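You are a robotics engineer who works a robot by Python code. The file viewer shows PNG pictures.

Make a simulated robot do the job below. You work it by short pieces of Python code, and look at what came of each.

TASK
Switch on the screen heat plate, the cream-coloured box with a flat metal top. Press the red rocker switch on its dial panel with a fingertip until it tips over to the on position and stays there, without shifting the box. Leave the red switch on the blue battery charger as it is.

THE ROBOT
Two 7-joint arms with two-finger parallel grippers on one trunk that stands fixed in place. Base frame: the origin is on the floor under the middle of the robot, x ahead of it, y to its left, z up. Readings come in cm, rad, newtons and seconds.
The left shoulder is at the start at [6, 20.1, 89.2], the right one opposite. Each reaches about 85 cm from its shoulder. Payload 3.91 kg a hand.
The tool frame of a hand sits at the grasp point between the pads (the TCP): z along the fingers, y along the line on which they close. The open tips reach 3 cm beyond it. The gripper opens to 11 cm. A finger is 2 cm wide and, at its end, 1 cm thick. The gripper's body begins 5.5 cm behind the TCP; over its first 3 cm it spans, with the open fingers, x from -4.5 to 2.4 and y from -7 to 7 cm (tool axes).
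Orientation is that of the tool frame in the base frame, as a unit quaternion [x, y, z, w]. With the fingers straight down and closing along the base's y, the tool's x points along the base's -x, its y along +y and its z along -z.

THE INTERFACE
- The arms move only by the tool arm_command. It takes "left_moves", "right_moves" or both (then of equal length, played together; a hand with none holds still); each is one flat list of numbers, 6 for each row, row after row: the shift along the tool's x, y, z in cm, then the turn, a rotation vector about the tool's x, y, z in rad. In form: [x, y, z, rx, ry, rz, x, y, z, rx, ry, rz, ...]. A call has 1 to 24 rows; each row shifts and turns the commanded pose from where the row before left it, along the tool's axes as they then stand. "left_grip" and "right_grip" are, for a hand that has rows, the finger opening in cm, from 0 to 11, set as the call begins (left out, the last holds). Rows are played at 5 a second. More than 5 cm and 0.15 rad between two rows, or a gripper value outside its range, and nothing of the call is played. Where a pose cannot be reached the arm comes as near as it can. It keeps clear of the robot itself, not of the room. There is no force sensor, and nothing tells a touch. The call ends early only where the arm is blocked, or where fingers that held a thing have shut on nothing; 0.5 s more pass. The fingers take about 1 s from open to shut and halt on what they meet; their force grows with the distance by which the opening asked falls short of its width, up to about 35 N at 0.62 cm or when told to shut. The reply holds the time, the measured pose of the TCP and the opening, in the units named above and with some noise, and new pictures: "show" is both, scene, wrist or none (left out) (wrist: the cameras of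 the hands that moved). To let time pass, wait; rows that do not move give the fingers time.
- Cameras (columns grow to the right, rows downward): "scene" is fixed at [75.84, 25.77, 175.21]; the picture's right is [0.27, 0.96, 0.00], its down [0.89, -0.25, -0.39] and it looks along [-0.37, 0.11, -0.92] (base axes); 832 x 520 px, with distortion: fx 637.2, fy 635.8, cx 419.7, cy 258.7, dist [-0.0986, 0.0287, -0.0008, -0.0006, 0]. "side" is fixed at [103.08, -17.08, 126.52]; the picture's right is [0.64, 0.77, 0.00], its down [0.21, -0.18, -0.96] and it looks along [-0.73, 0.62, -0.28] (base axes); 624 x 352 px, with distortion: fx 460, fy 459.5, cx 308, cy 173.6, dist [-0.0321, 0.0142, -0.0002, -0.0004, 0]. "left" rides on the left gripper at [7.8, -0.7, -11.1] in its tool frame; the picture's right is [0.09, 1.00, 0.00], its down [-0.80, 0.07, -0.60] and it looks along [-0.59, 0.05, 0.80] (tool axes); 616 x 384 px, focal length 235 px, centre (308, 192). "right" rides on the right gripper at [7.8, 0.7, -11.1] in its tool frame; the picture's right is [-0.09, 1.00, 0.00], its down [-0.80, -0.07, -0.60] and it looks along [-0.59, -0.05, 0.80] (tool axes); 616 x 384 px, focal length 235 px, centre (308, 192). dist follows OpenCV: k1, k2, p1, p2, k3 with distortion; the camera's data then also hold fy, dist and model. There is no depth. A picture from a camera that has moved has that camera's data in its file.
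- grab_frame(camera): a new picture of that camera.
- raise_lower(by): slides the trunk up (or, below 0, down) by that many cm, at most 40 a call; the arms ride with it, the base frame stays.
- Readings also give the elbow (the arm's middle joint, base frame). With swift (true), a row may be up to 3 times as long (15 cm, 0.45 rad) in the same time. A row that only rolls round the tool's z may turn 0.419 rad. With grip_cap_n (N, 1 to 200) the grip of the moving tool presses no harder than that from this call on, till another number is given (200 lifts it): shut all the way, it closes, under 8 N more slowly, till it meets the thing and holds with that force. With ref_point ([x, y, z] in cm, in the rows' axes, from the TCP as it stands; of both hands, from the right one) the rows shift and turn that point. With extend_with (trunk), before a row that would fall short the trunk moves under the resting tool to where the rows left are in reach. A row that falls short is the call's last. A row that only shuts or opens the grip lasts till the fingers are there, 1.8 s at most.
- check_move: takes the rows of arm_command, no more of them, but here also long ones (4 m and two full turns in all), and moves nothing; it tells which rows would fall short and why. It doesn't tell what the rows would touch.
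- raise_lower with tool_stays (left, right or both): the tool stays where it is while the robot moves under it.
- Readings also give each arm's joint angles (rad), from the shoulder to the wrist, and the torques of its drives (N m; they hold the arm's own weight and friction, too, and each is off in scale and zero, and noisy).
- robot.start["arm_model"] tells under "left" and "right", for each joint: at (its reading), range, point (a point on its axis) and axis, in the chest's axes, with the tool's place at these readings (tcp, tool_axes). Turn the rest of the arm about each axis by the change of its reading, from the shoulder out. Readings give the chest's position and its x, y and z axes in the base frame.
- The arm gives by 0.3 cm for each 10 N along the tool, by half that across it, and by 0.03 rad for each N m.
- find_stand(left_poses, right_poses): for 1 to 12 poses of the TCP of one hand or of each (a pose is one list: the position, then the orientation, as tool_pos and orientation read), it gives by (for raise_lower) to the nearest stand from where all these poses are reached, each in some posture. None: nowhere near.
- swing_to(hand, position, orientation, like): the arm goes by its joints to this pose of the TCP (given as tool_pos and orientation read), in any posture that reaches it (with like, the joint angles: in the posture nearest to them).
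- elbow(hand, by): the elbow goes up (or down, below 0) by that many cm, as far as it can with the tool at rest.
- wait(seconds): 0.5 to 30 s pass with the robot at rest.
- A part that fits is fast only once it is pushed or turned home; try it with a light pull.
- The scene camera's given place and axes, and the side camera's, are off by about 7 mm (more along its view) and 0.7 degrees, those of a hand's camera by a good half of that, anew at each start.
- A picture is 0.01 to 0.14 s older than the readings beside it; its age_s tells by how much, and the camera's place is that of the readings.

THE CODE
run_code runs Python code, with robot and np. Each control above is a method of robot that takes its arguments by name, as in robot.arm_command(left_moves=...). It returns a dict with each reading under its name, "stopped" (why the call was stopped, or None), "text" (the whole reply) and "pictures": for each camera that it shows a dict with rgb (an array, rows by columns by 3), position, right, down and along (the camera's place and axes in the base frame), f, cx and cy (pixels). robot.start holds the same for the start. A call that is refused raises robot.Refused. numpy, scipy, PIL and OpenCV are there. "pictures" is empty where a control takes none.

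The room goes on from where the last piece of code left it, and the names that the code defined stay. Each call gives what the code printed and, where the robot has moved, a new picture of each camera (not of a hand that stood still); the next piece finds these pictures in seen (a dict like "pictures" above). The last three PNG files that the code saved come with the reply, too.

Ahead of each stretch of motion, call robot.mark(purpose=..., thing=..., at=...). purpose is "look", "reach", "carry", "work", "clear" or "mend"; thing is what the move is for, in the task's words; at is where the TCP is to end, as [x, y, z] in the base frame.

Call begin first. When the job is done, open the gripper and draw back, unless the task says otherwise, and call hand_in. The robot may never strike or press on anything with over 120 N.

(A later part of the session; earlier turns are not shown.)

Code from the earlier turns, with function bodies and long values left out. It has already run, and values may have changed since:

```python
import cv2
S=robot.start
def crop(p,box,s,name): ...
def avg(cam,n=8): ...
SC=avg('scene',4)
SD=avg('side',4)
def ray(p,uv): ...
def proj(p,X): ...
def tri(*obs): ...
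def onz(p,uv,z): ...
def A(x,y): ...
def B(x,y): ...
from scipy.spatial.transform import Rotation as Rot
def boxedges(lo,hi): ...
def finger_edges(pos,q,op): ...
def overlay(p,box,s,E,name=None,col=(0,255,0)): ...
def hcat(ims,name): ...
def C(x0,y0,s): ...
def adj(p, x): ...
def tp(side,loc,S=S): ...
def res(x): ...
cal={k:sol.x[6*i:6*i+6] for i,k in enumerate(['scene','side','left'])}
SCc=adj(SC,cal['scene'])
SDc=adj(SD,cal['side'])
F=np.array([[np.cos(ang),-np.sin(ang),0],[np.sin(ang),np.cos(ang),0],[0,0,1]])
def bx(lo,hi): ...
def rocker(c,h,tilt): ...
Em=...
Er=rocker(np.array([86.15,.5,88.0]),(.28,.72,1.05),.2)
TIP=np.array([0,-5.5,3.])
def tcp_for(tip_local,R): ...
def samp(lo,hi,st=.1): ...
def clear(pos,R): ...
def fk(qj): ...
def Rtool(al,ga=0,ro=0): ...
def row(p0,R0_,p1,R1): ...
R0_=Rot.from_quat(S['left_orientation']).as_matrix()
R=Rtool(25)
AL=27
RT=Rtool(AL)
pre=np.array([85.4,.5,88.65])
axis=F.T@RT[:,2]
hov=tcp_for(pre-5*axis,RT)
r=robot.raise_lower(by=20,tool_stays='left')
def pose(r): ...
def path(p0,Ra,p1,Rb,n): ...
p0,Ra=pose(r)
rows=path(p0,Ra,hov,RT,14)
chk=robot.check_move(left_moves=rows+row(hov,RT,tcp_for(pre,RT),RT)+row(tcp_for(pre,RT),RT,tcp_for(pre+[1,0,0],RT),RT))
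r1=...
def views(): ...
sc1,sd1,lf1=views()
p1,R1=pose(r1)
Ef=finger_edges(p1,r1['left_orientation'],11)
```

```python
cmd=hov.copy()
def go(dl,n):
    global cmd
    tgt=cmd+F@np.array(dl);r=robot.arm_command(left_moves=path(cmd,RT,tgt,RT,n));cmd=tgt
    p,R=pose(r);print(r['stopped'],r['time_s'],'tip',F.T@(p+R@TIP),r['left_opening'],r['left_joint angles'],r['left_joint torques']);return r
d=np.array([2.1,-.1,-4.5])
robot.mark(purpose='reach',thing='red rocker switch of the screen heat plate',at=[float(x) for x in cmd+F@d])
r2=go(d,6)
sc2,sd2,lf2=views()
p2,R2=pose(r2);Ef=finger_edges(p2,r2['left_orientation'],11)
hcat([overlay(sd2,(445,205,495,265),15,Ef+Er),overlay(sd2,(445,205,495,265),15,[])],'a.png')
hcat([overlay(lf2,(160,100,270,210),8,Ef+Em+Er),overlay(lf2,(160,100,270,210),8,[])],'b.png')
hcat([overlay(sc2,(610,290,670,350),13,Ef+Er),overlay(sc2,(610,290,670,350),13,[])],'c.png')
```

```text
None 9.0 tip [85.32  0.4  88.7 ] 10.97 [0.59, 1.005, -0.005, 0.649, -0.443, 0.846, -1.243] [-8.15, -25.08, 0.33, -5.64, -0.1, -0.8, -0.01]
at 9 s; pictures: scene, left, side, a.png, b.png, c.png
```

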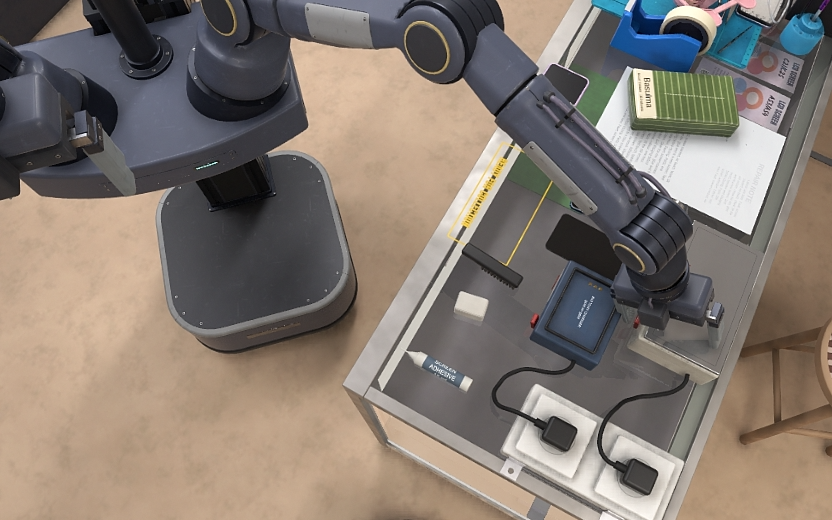

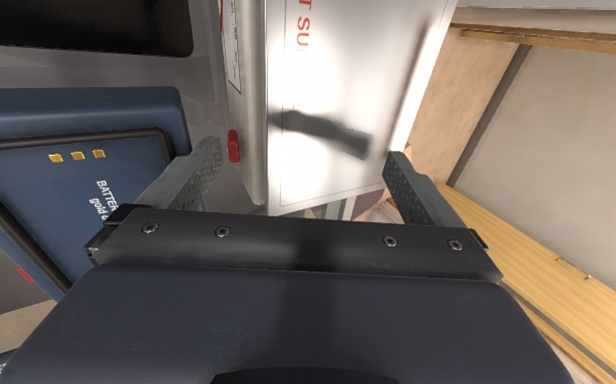

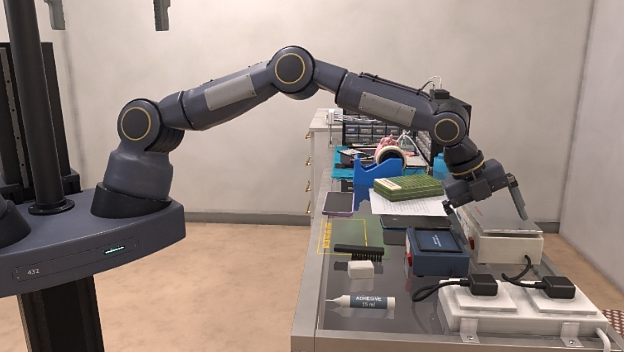

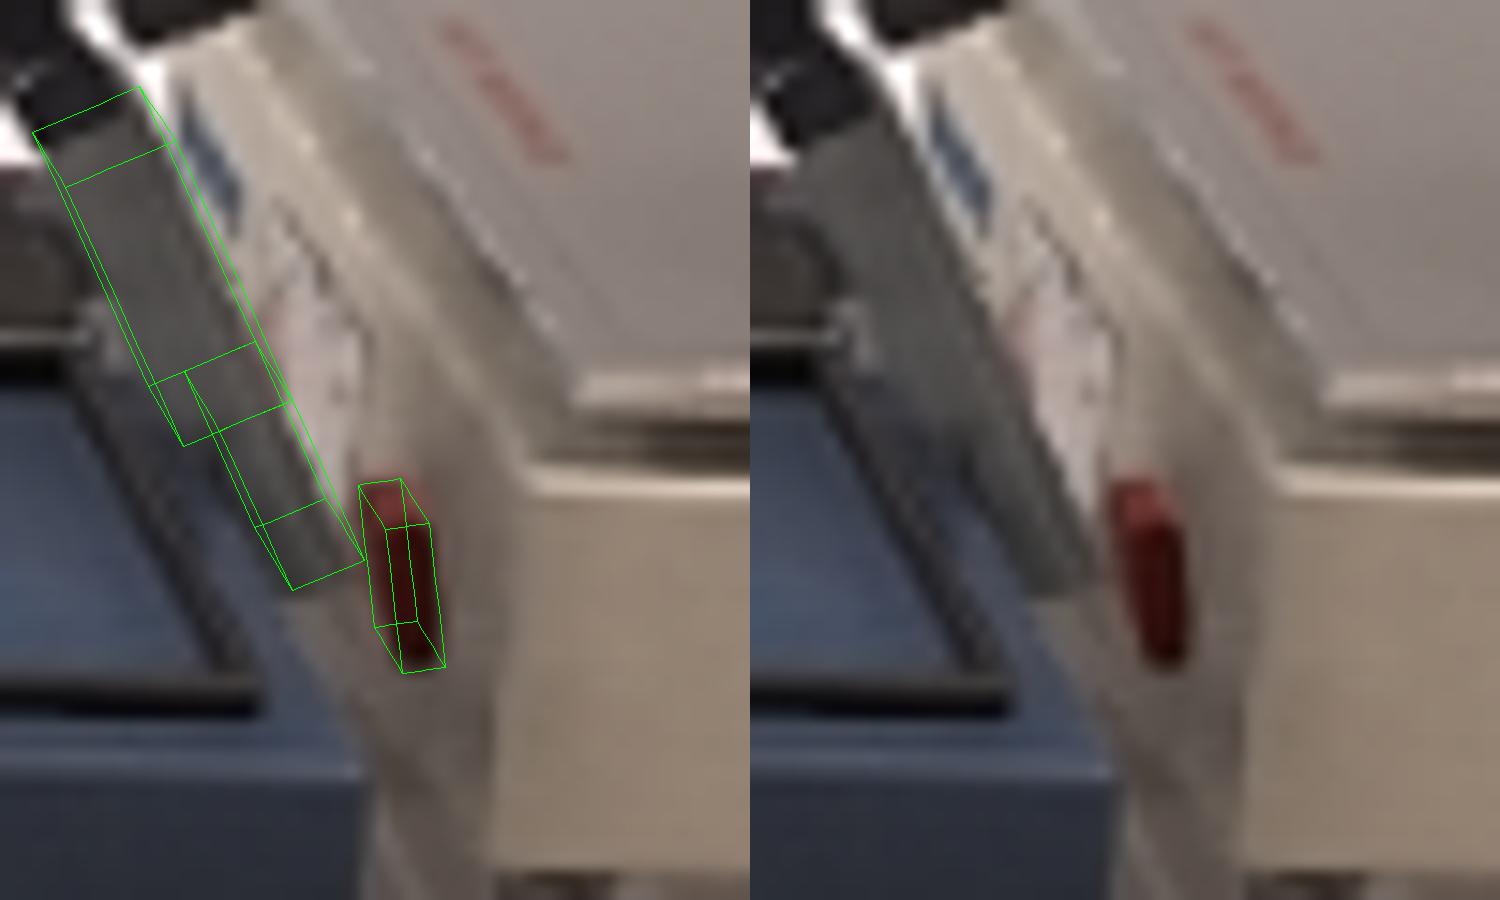

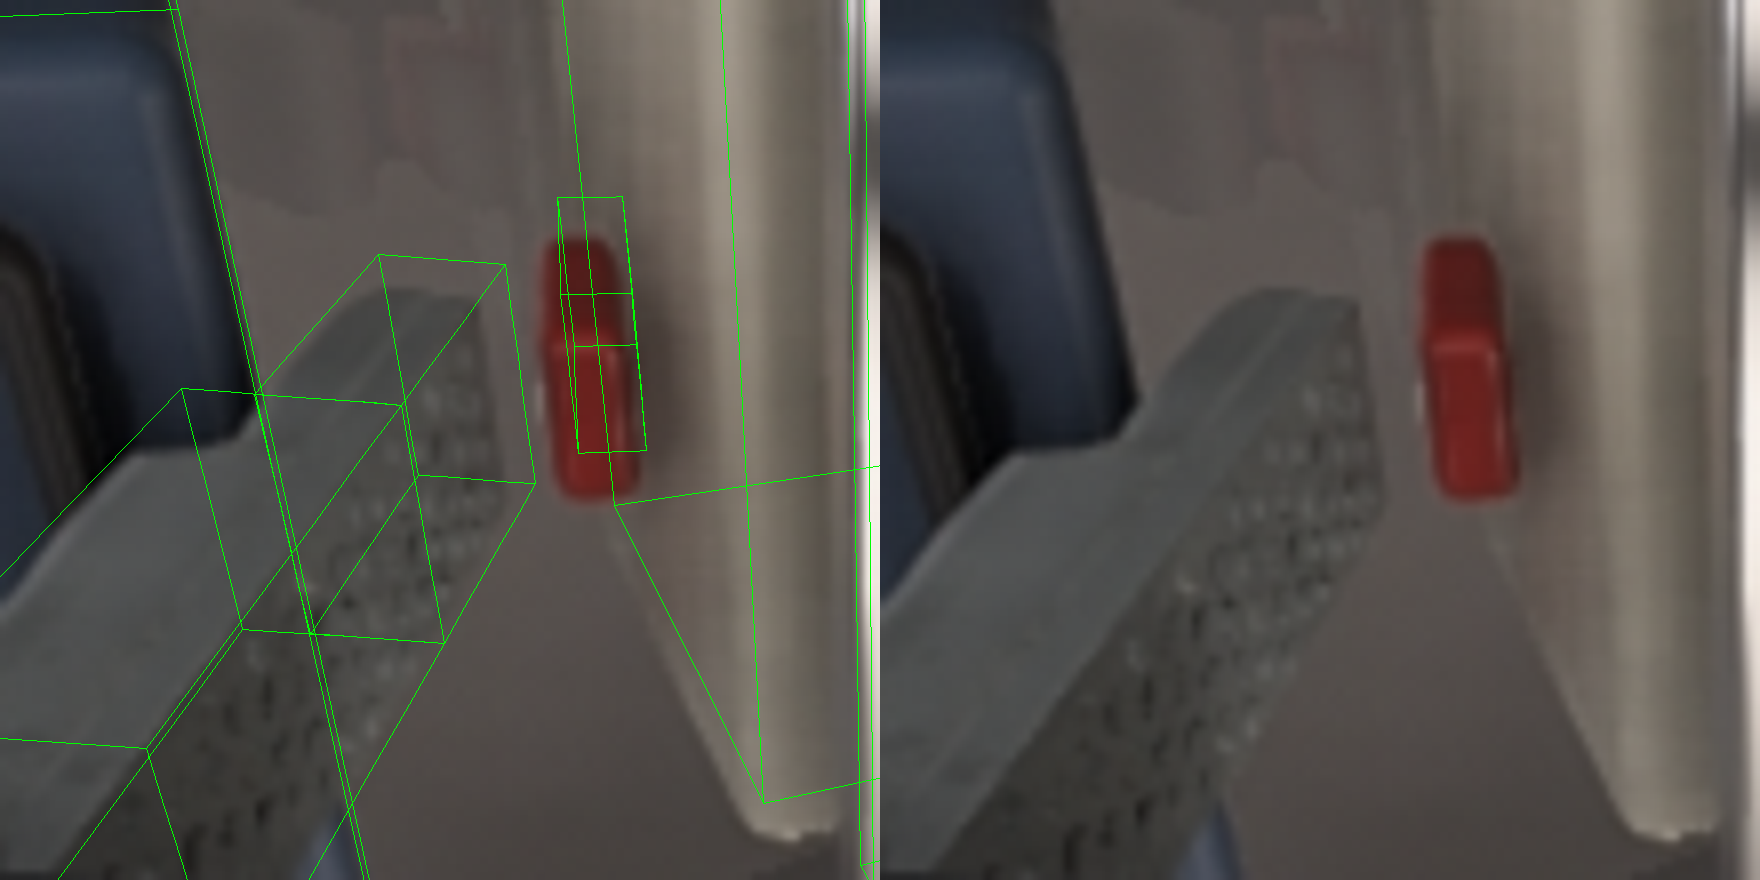

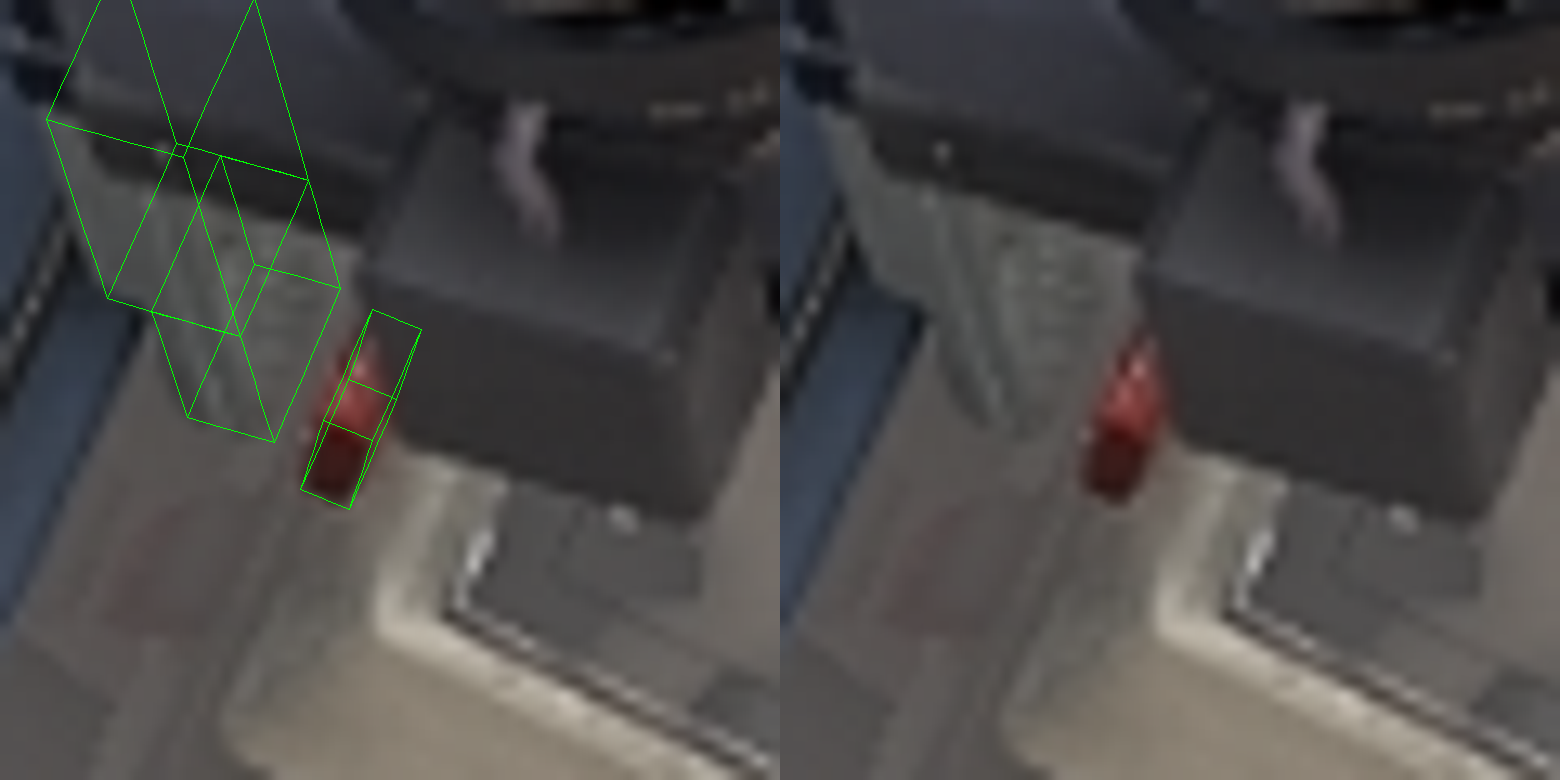

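```python
d=np.array([.8,0,.05])
robot.mark(purpose='work',thing='red rocker switch of the screen heat plate',at=[float(x) for x in cmd+F@d])
r3=go(d,4)
Eon=rocker(np.array([86.15,.5,88.0]),(.28,.72,1.05),-.2)
def show(r):
    sc,sd,lf=views()
    hcat([overlay(sd2,(445,205,495,265),12,[]),overlay(sd,(445,205,495,265),12,[]),overlay(sd,(445,205,495,265),12,Em+Eon)],'a.png')
    hcat([overlay(lf2,(160,100,280,210),7,[]),overlay(lf,(160,100,280,210),7,[])],'b.png')
    return sc,sd,lf
sc3,sd3,lf3=show(r3)
```

```text
None 10.1 tip [85.72  0.37 88.89] 10.97 [0.595, 1.044, 0.005, 0.562, -0.433, 0.901, -1.272] [-7.19, -25.07, 0.28, -7.34, -0.21, -2.0, -0.01]
at 10 s; pictures: scene, left, side, a.png, b.png
```

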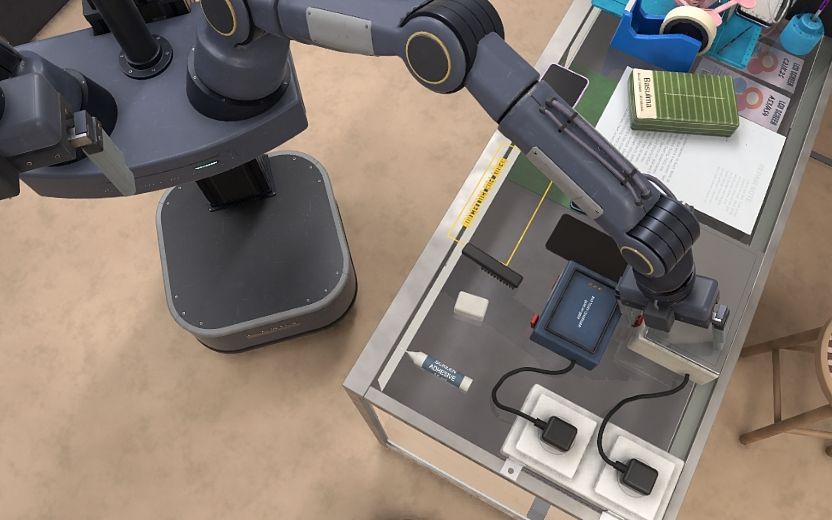

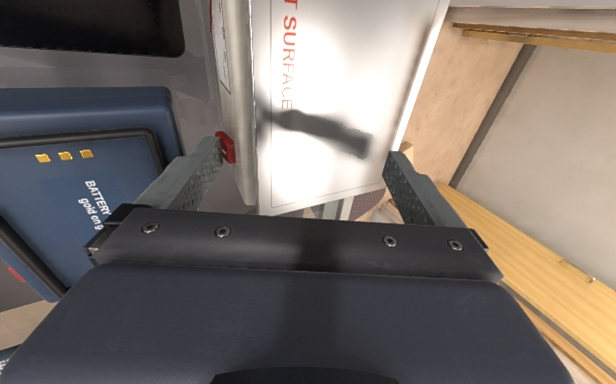

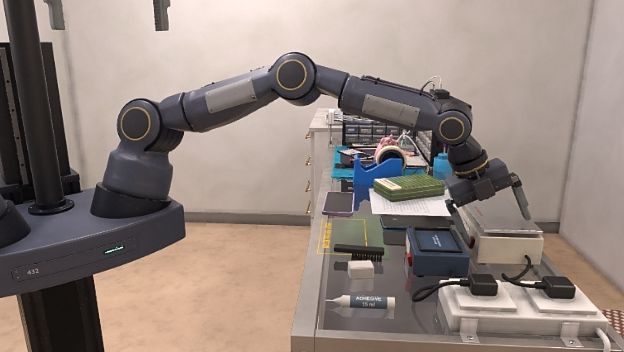

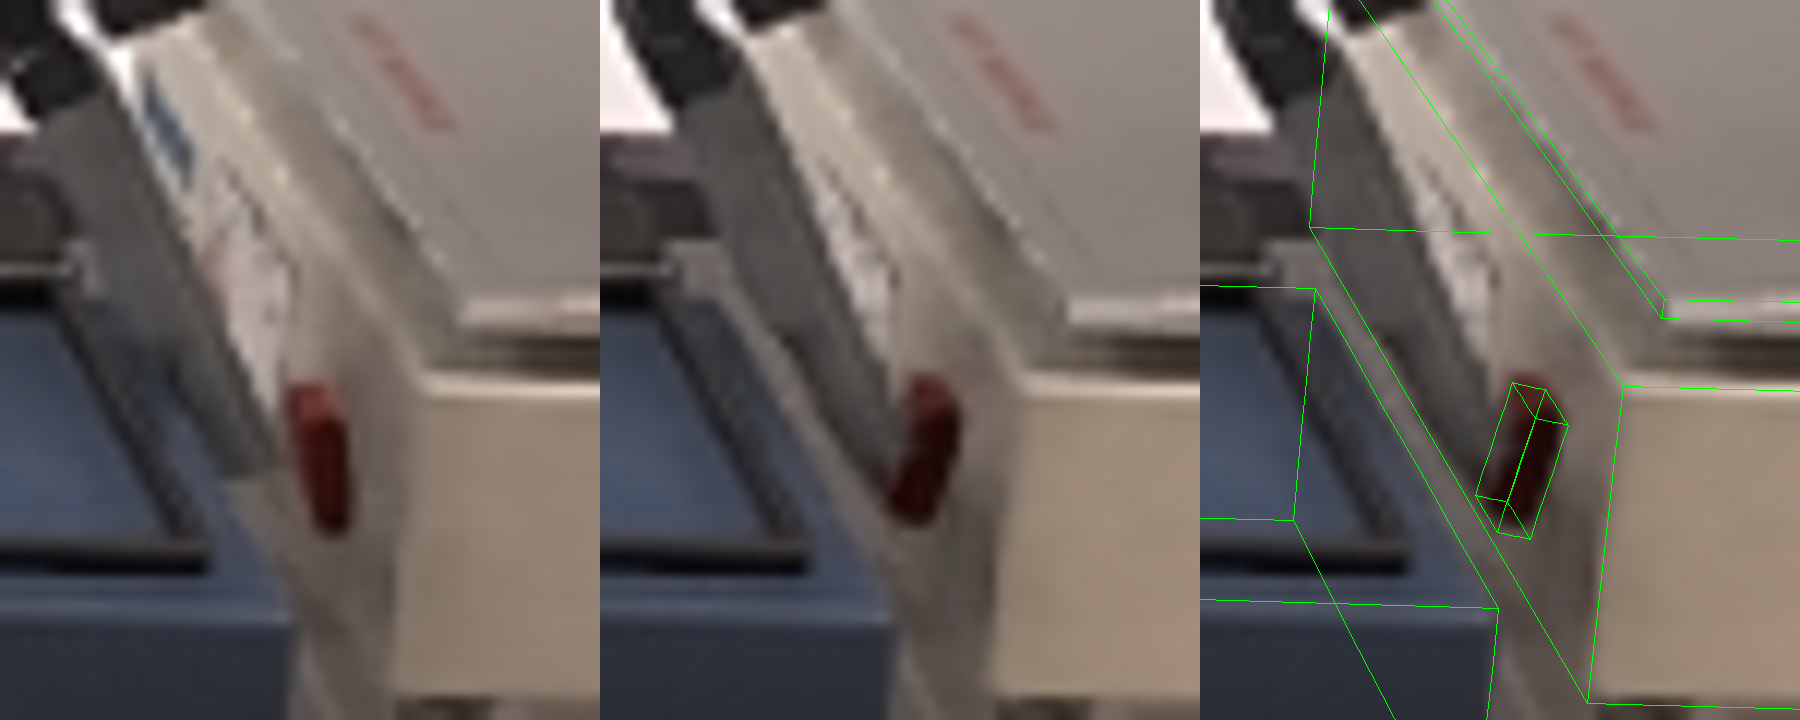

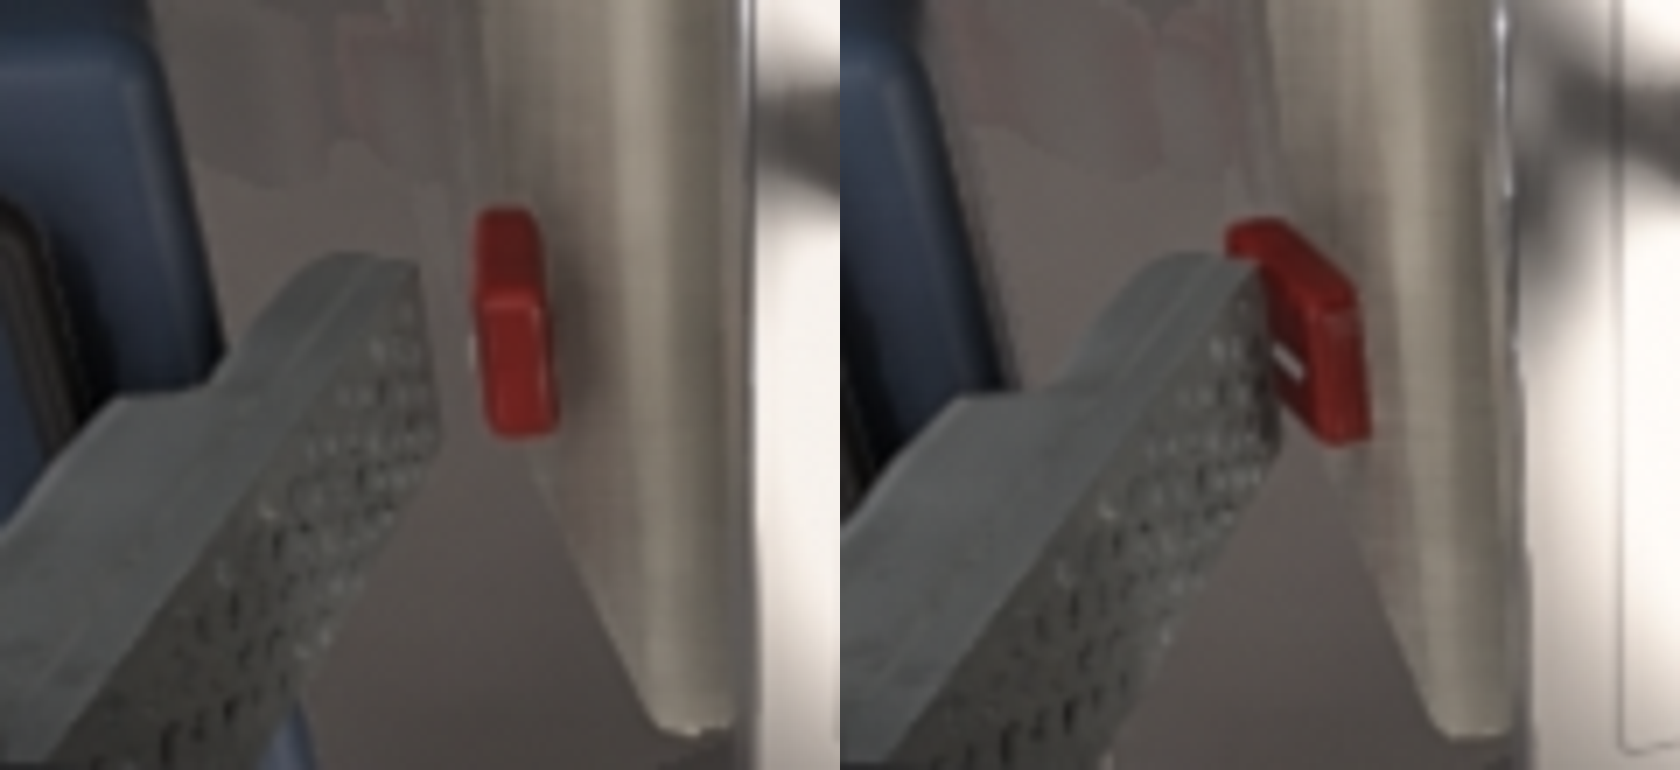

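```python
way=np.array([[-.25,0,.05],[-.6,0,.35],[-1.05,0,1.3],[-1.8,0,3.0],[-3,0,5.5],[-4.5,0,8.2],[-6,0,10.5],[-7.1,0,12],[-7.5,0,12.5]])
robot.mark(purpose='clear',thing='red rocker switch of the screen heat plate',at=[float(x) for x in cmd+F@way[-1]])
rows=[];pp=cmd
for w_ in way:
    p=cmd+F@w_;rows+=row(pp,RT,p,RT);pp=p
r4=robot.arm_command(left_moves=[float(x) for x in rows]);cmd=pp;print(r4['text'])
sc4,sd4,lf4=views()
hcat([overlay(SDc,(395,185,555,290),5,Em),overlay(sd4,(395,185,555,290),5,Em)],'a.png')
hcat([overlay(SCc,(520,210,780,400),3,Em),overlay(sc4,(520,210,780,400),3,Em)],'b.png')
hcat([overlay(SDc,(455,220,495,275),11,[]),overlay(sd4,(455,220,495,275),11,[]),overlay(SDc,(395,235,435,290),11,[]),overlay(sd4,(395,235,435,290),11,[])],'c.png')
for nm,a_,b_,bx_ in [('plate side',SD,sd4,(478,222,550,270)),('charger side',SD,sd4,(402,240,466,285)),('plate scene',SC,sc4,(622,335,730,392))]:
    g=lambda p:cv2.cvtColor(p['rgb'],cv2.COLOR_RGB2GRAY)[bx_[1]:bx_[3],bx_[0]:bx_[2]].astype(np.float32)
    print(nm,cv2.findTransformECC(g(a_),g(b_),np.eye(2,3,dtype=np.float32),cv2.MOTION_TRANSLATION)[1][:,2])
```

```text
time_s: 12.4
left_tool_pos: [57.46, 58.65, 106.58]
left_orientation: [0.369, 0.9, 0.215, 0.09]
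left_opening: 10.97
left_joint angles: [0.48, 0.625, -0.037, 0.998, -0.473, 0.911, -1.166]
left_joint torques: [-6.19, -19.95, 1.36, -6.29, -0.01, -0.54, -0.05]
left_elbow: [23.62, 38.17, 131.81]
right_tool_pos: [44.53, 2.02, 131.14]
right_orientation: [0.0, 1.0, -0.001, -0.001]
right_opening: 10.99
right_joint angles: [-0.796, 0.691, -0.136, 0.674, -0.202, 1.997, 0.616]
right_joint torques: [-4.17, -12.31, 0.94, -5.67, -0.06, -0.1, 0.02]
right_elbow: [20.98, -14.72, 138.84]
left joints allow a turn about the tool's z of: [1.92, -4.712]
trunk travel left (down, up): [-53.6, 5.4]
chest position: [0.21, 0.05, 109.24]
chest axes: [[1.0, 0.0, -0.0021], [0.0, 1.0, -0.0013], [0.0021, 0.0013, 1.0]]
plate side [0.01 0.01]
charger side [-0.01 -0.02]
plate scene [ 0.   -0.01]
at 12 s; pictures: scene, left, side, a.png, b.png, c.png
```

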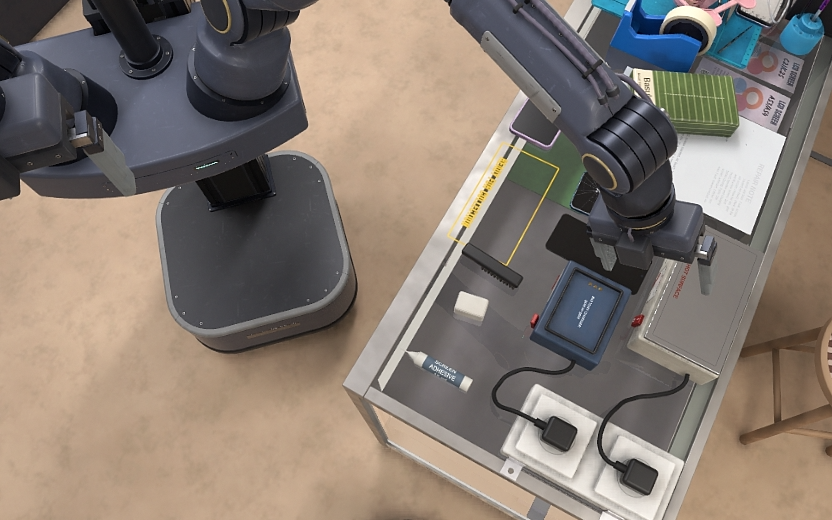

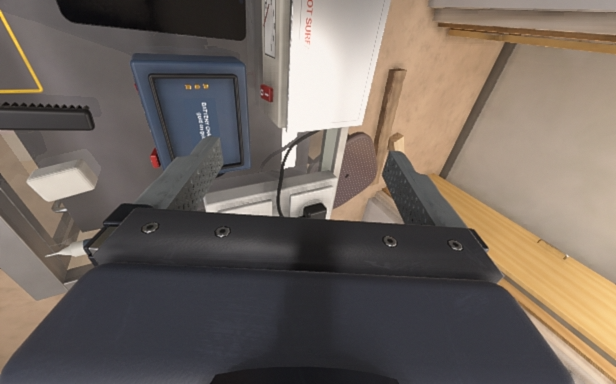

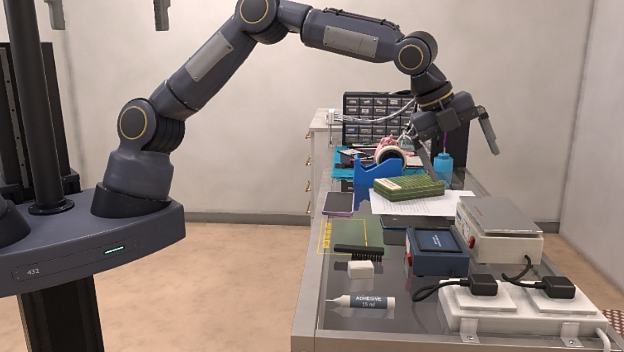

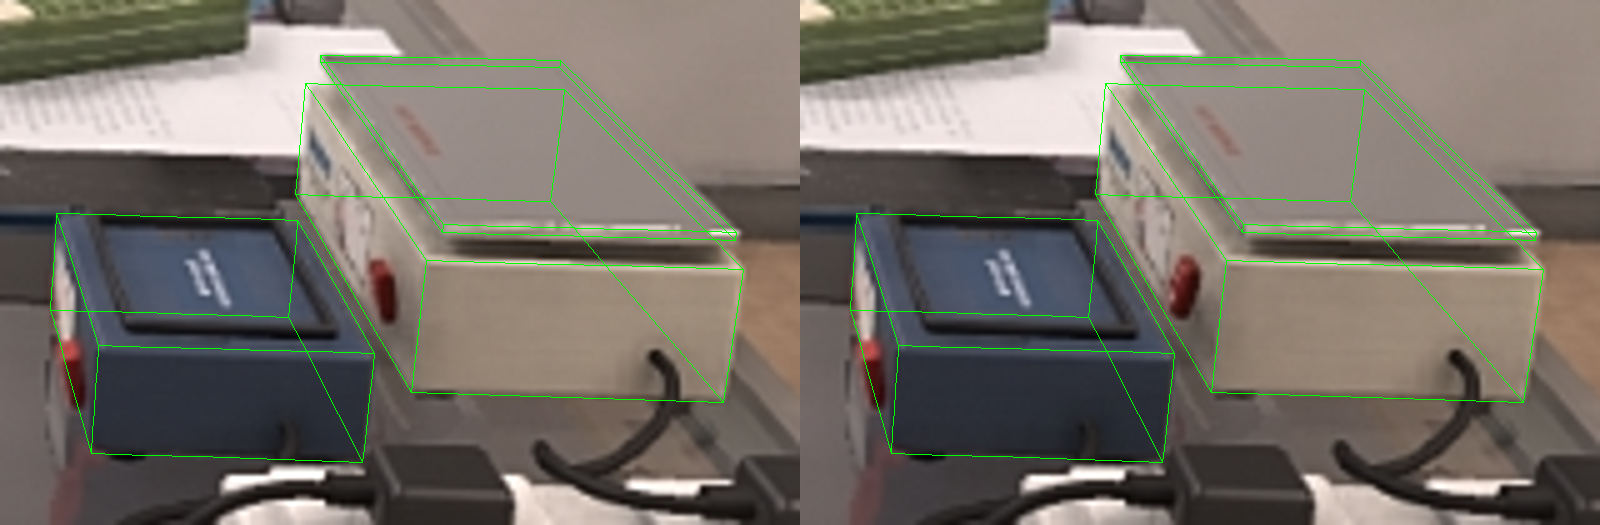

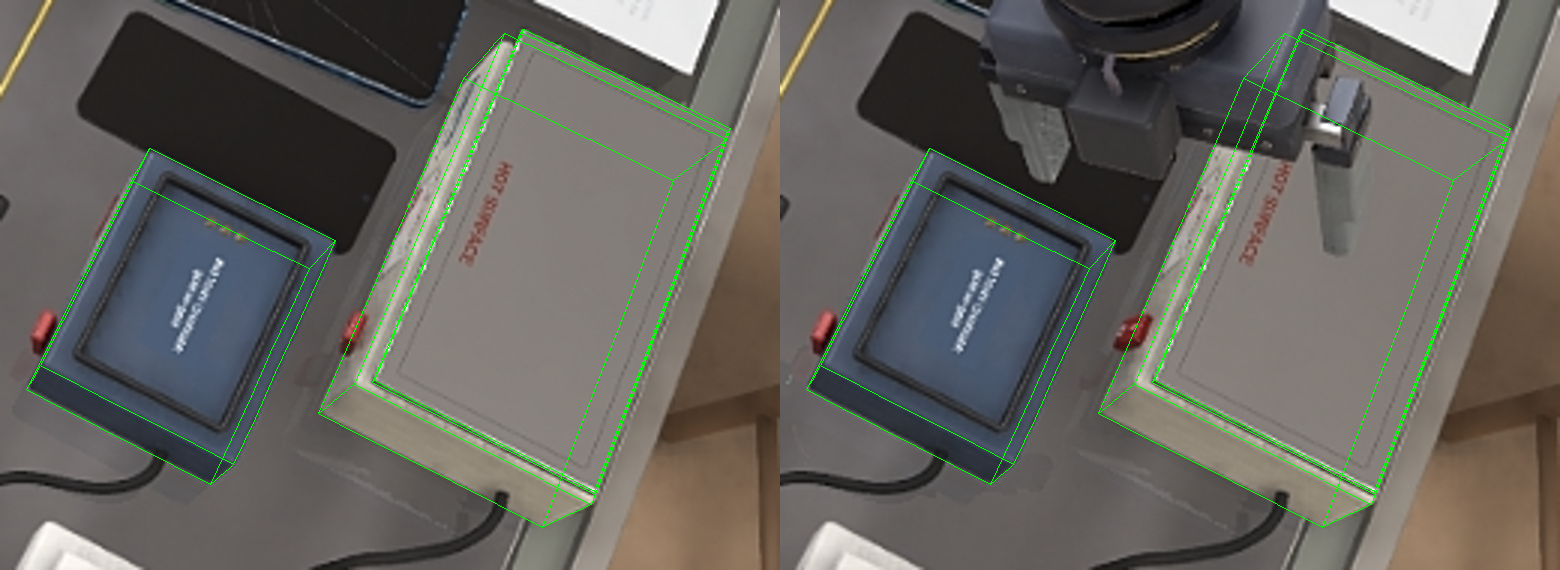

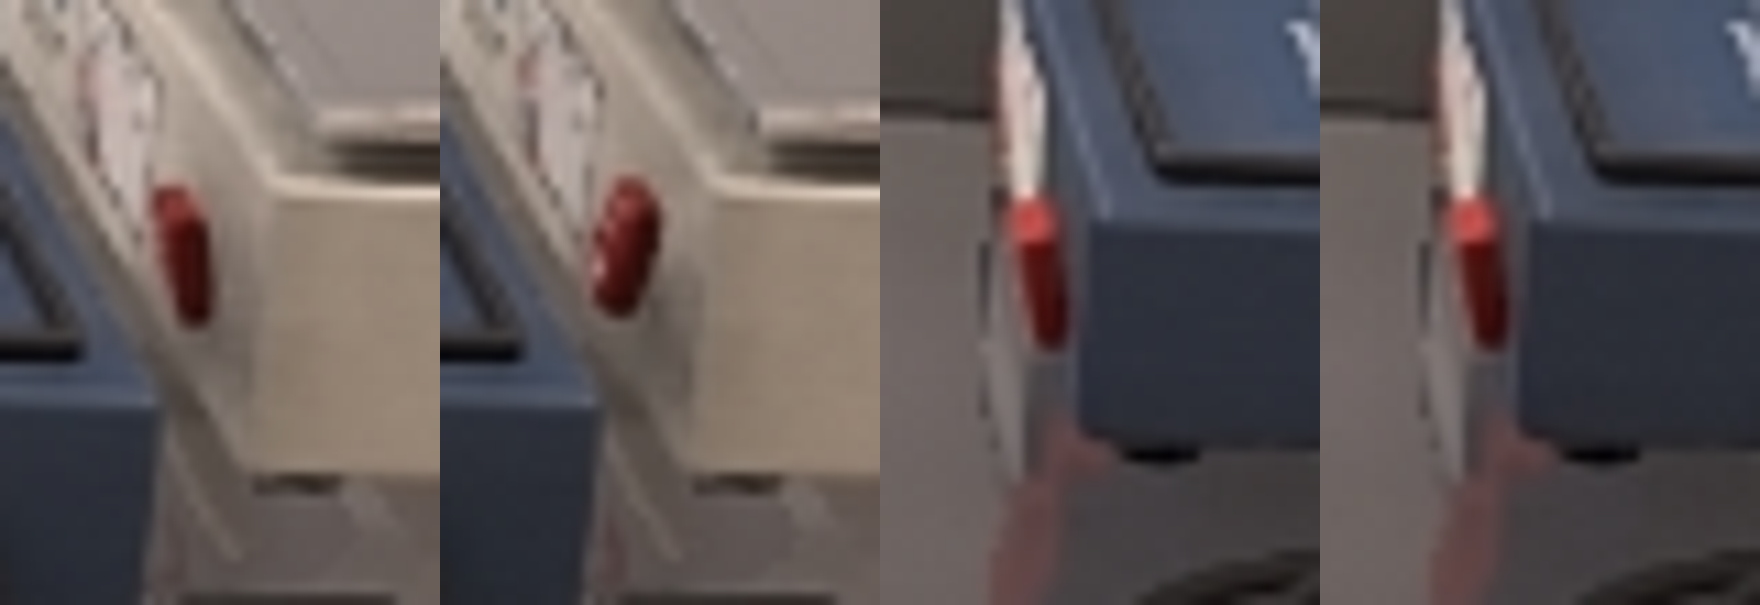

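Request:
hand_in()

```text
Handed in.
```

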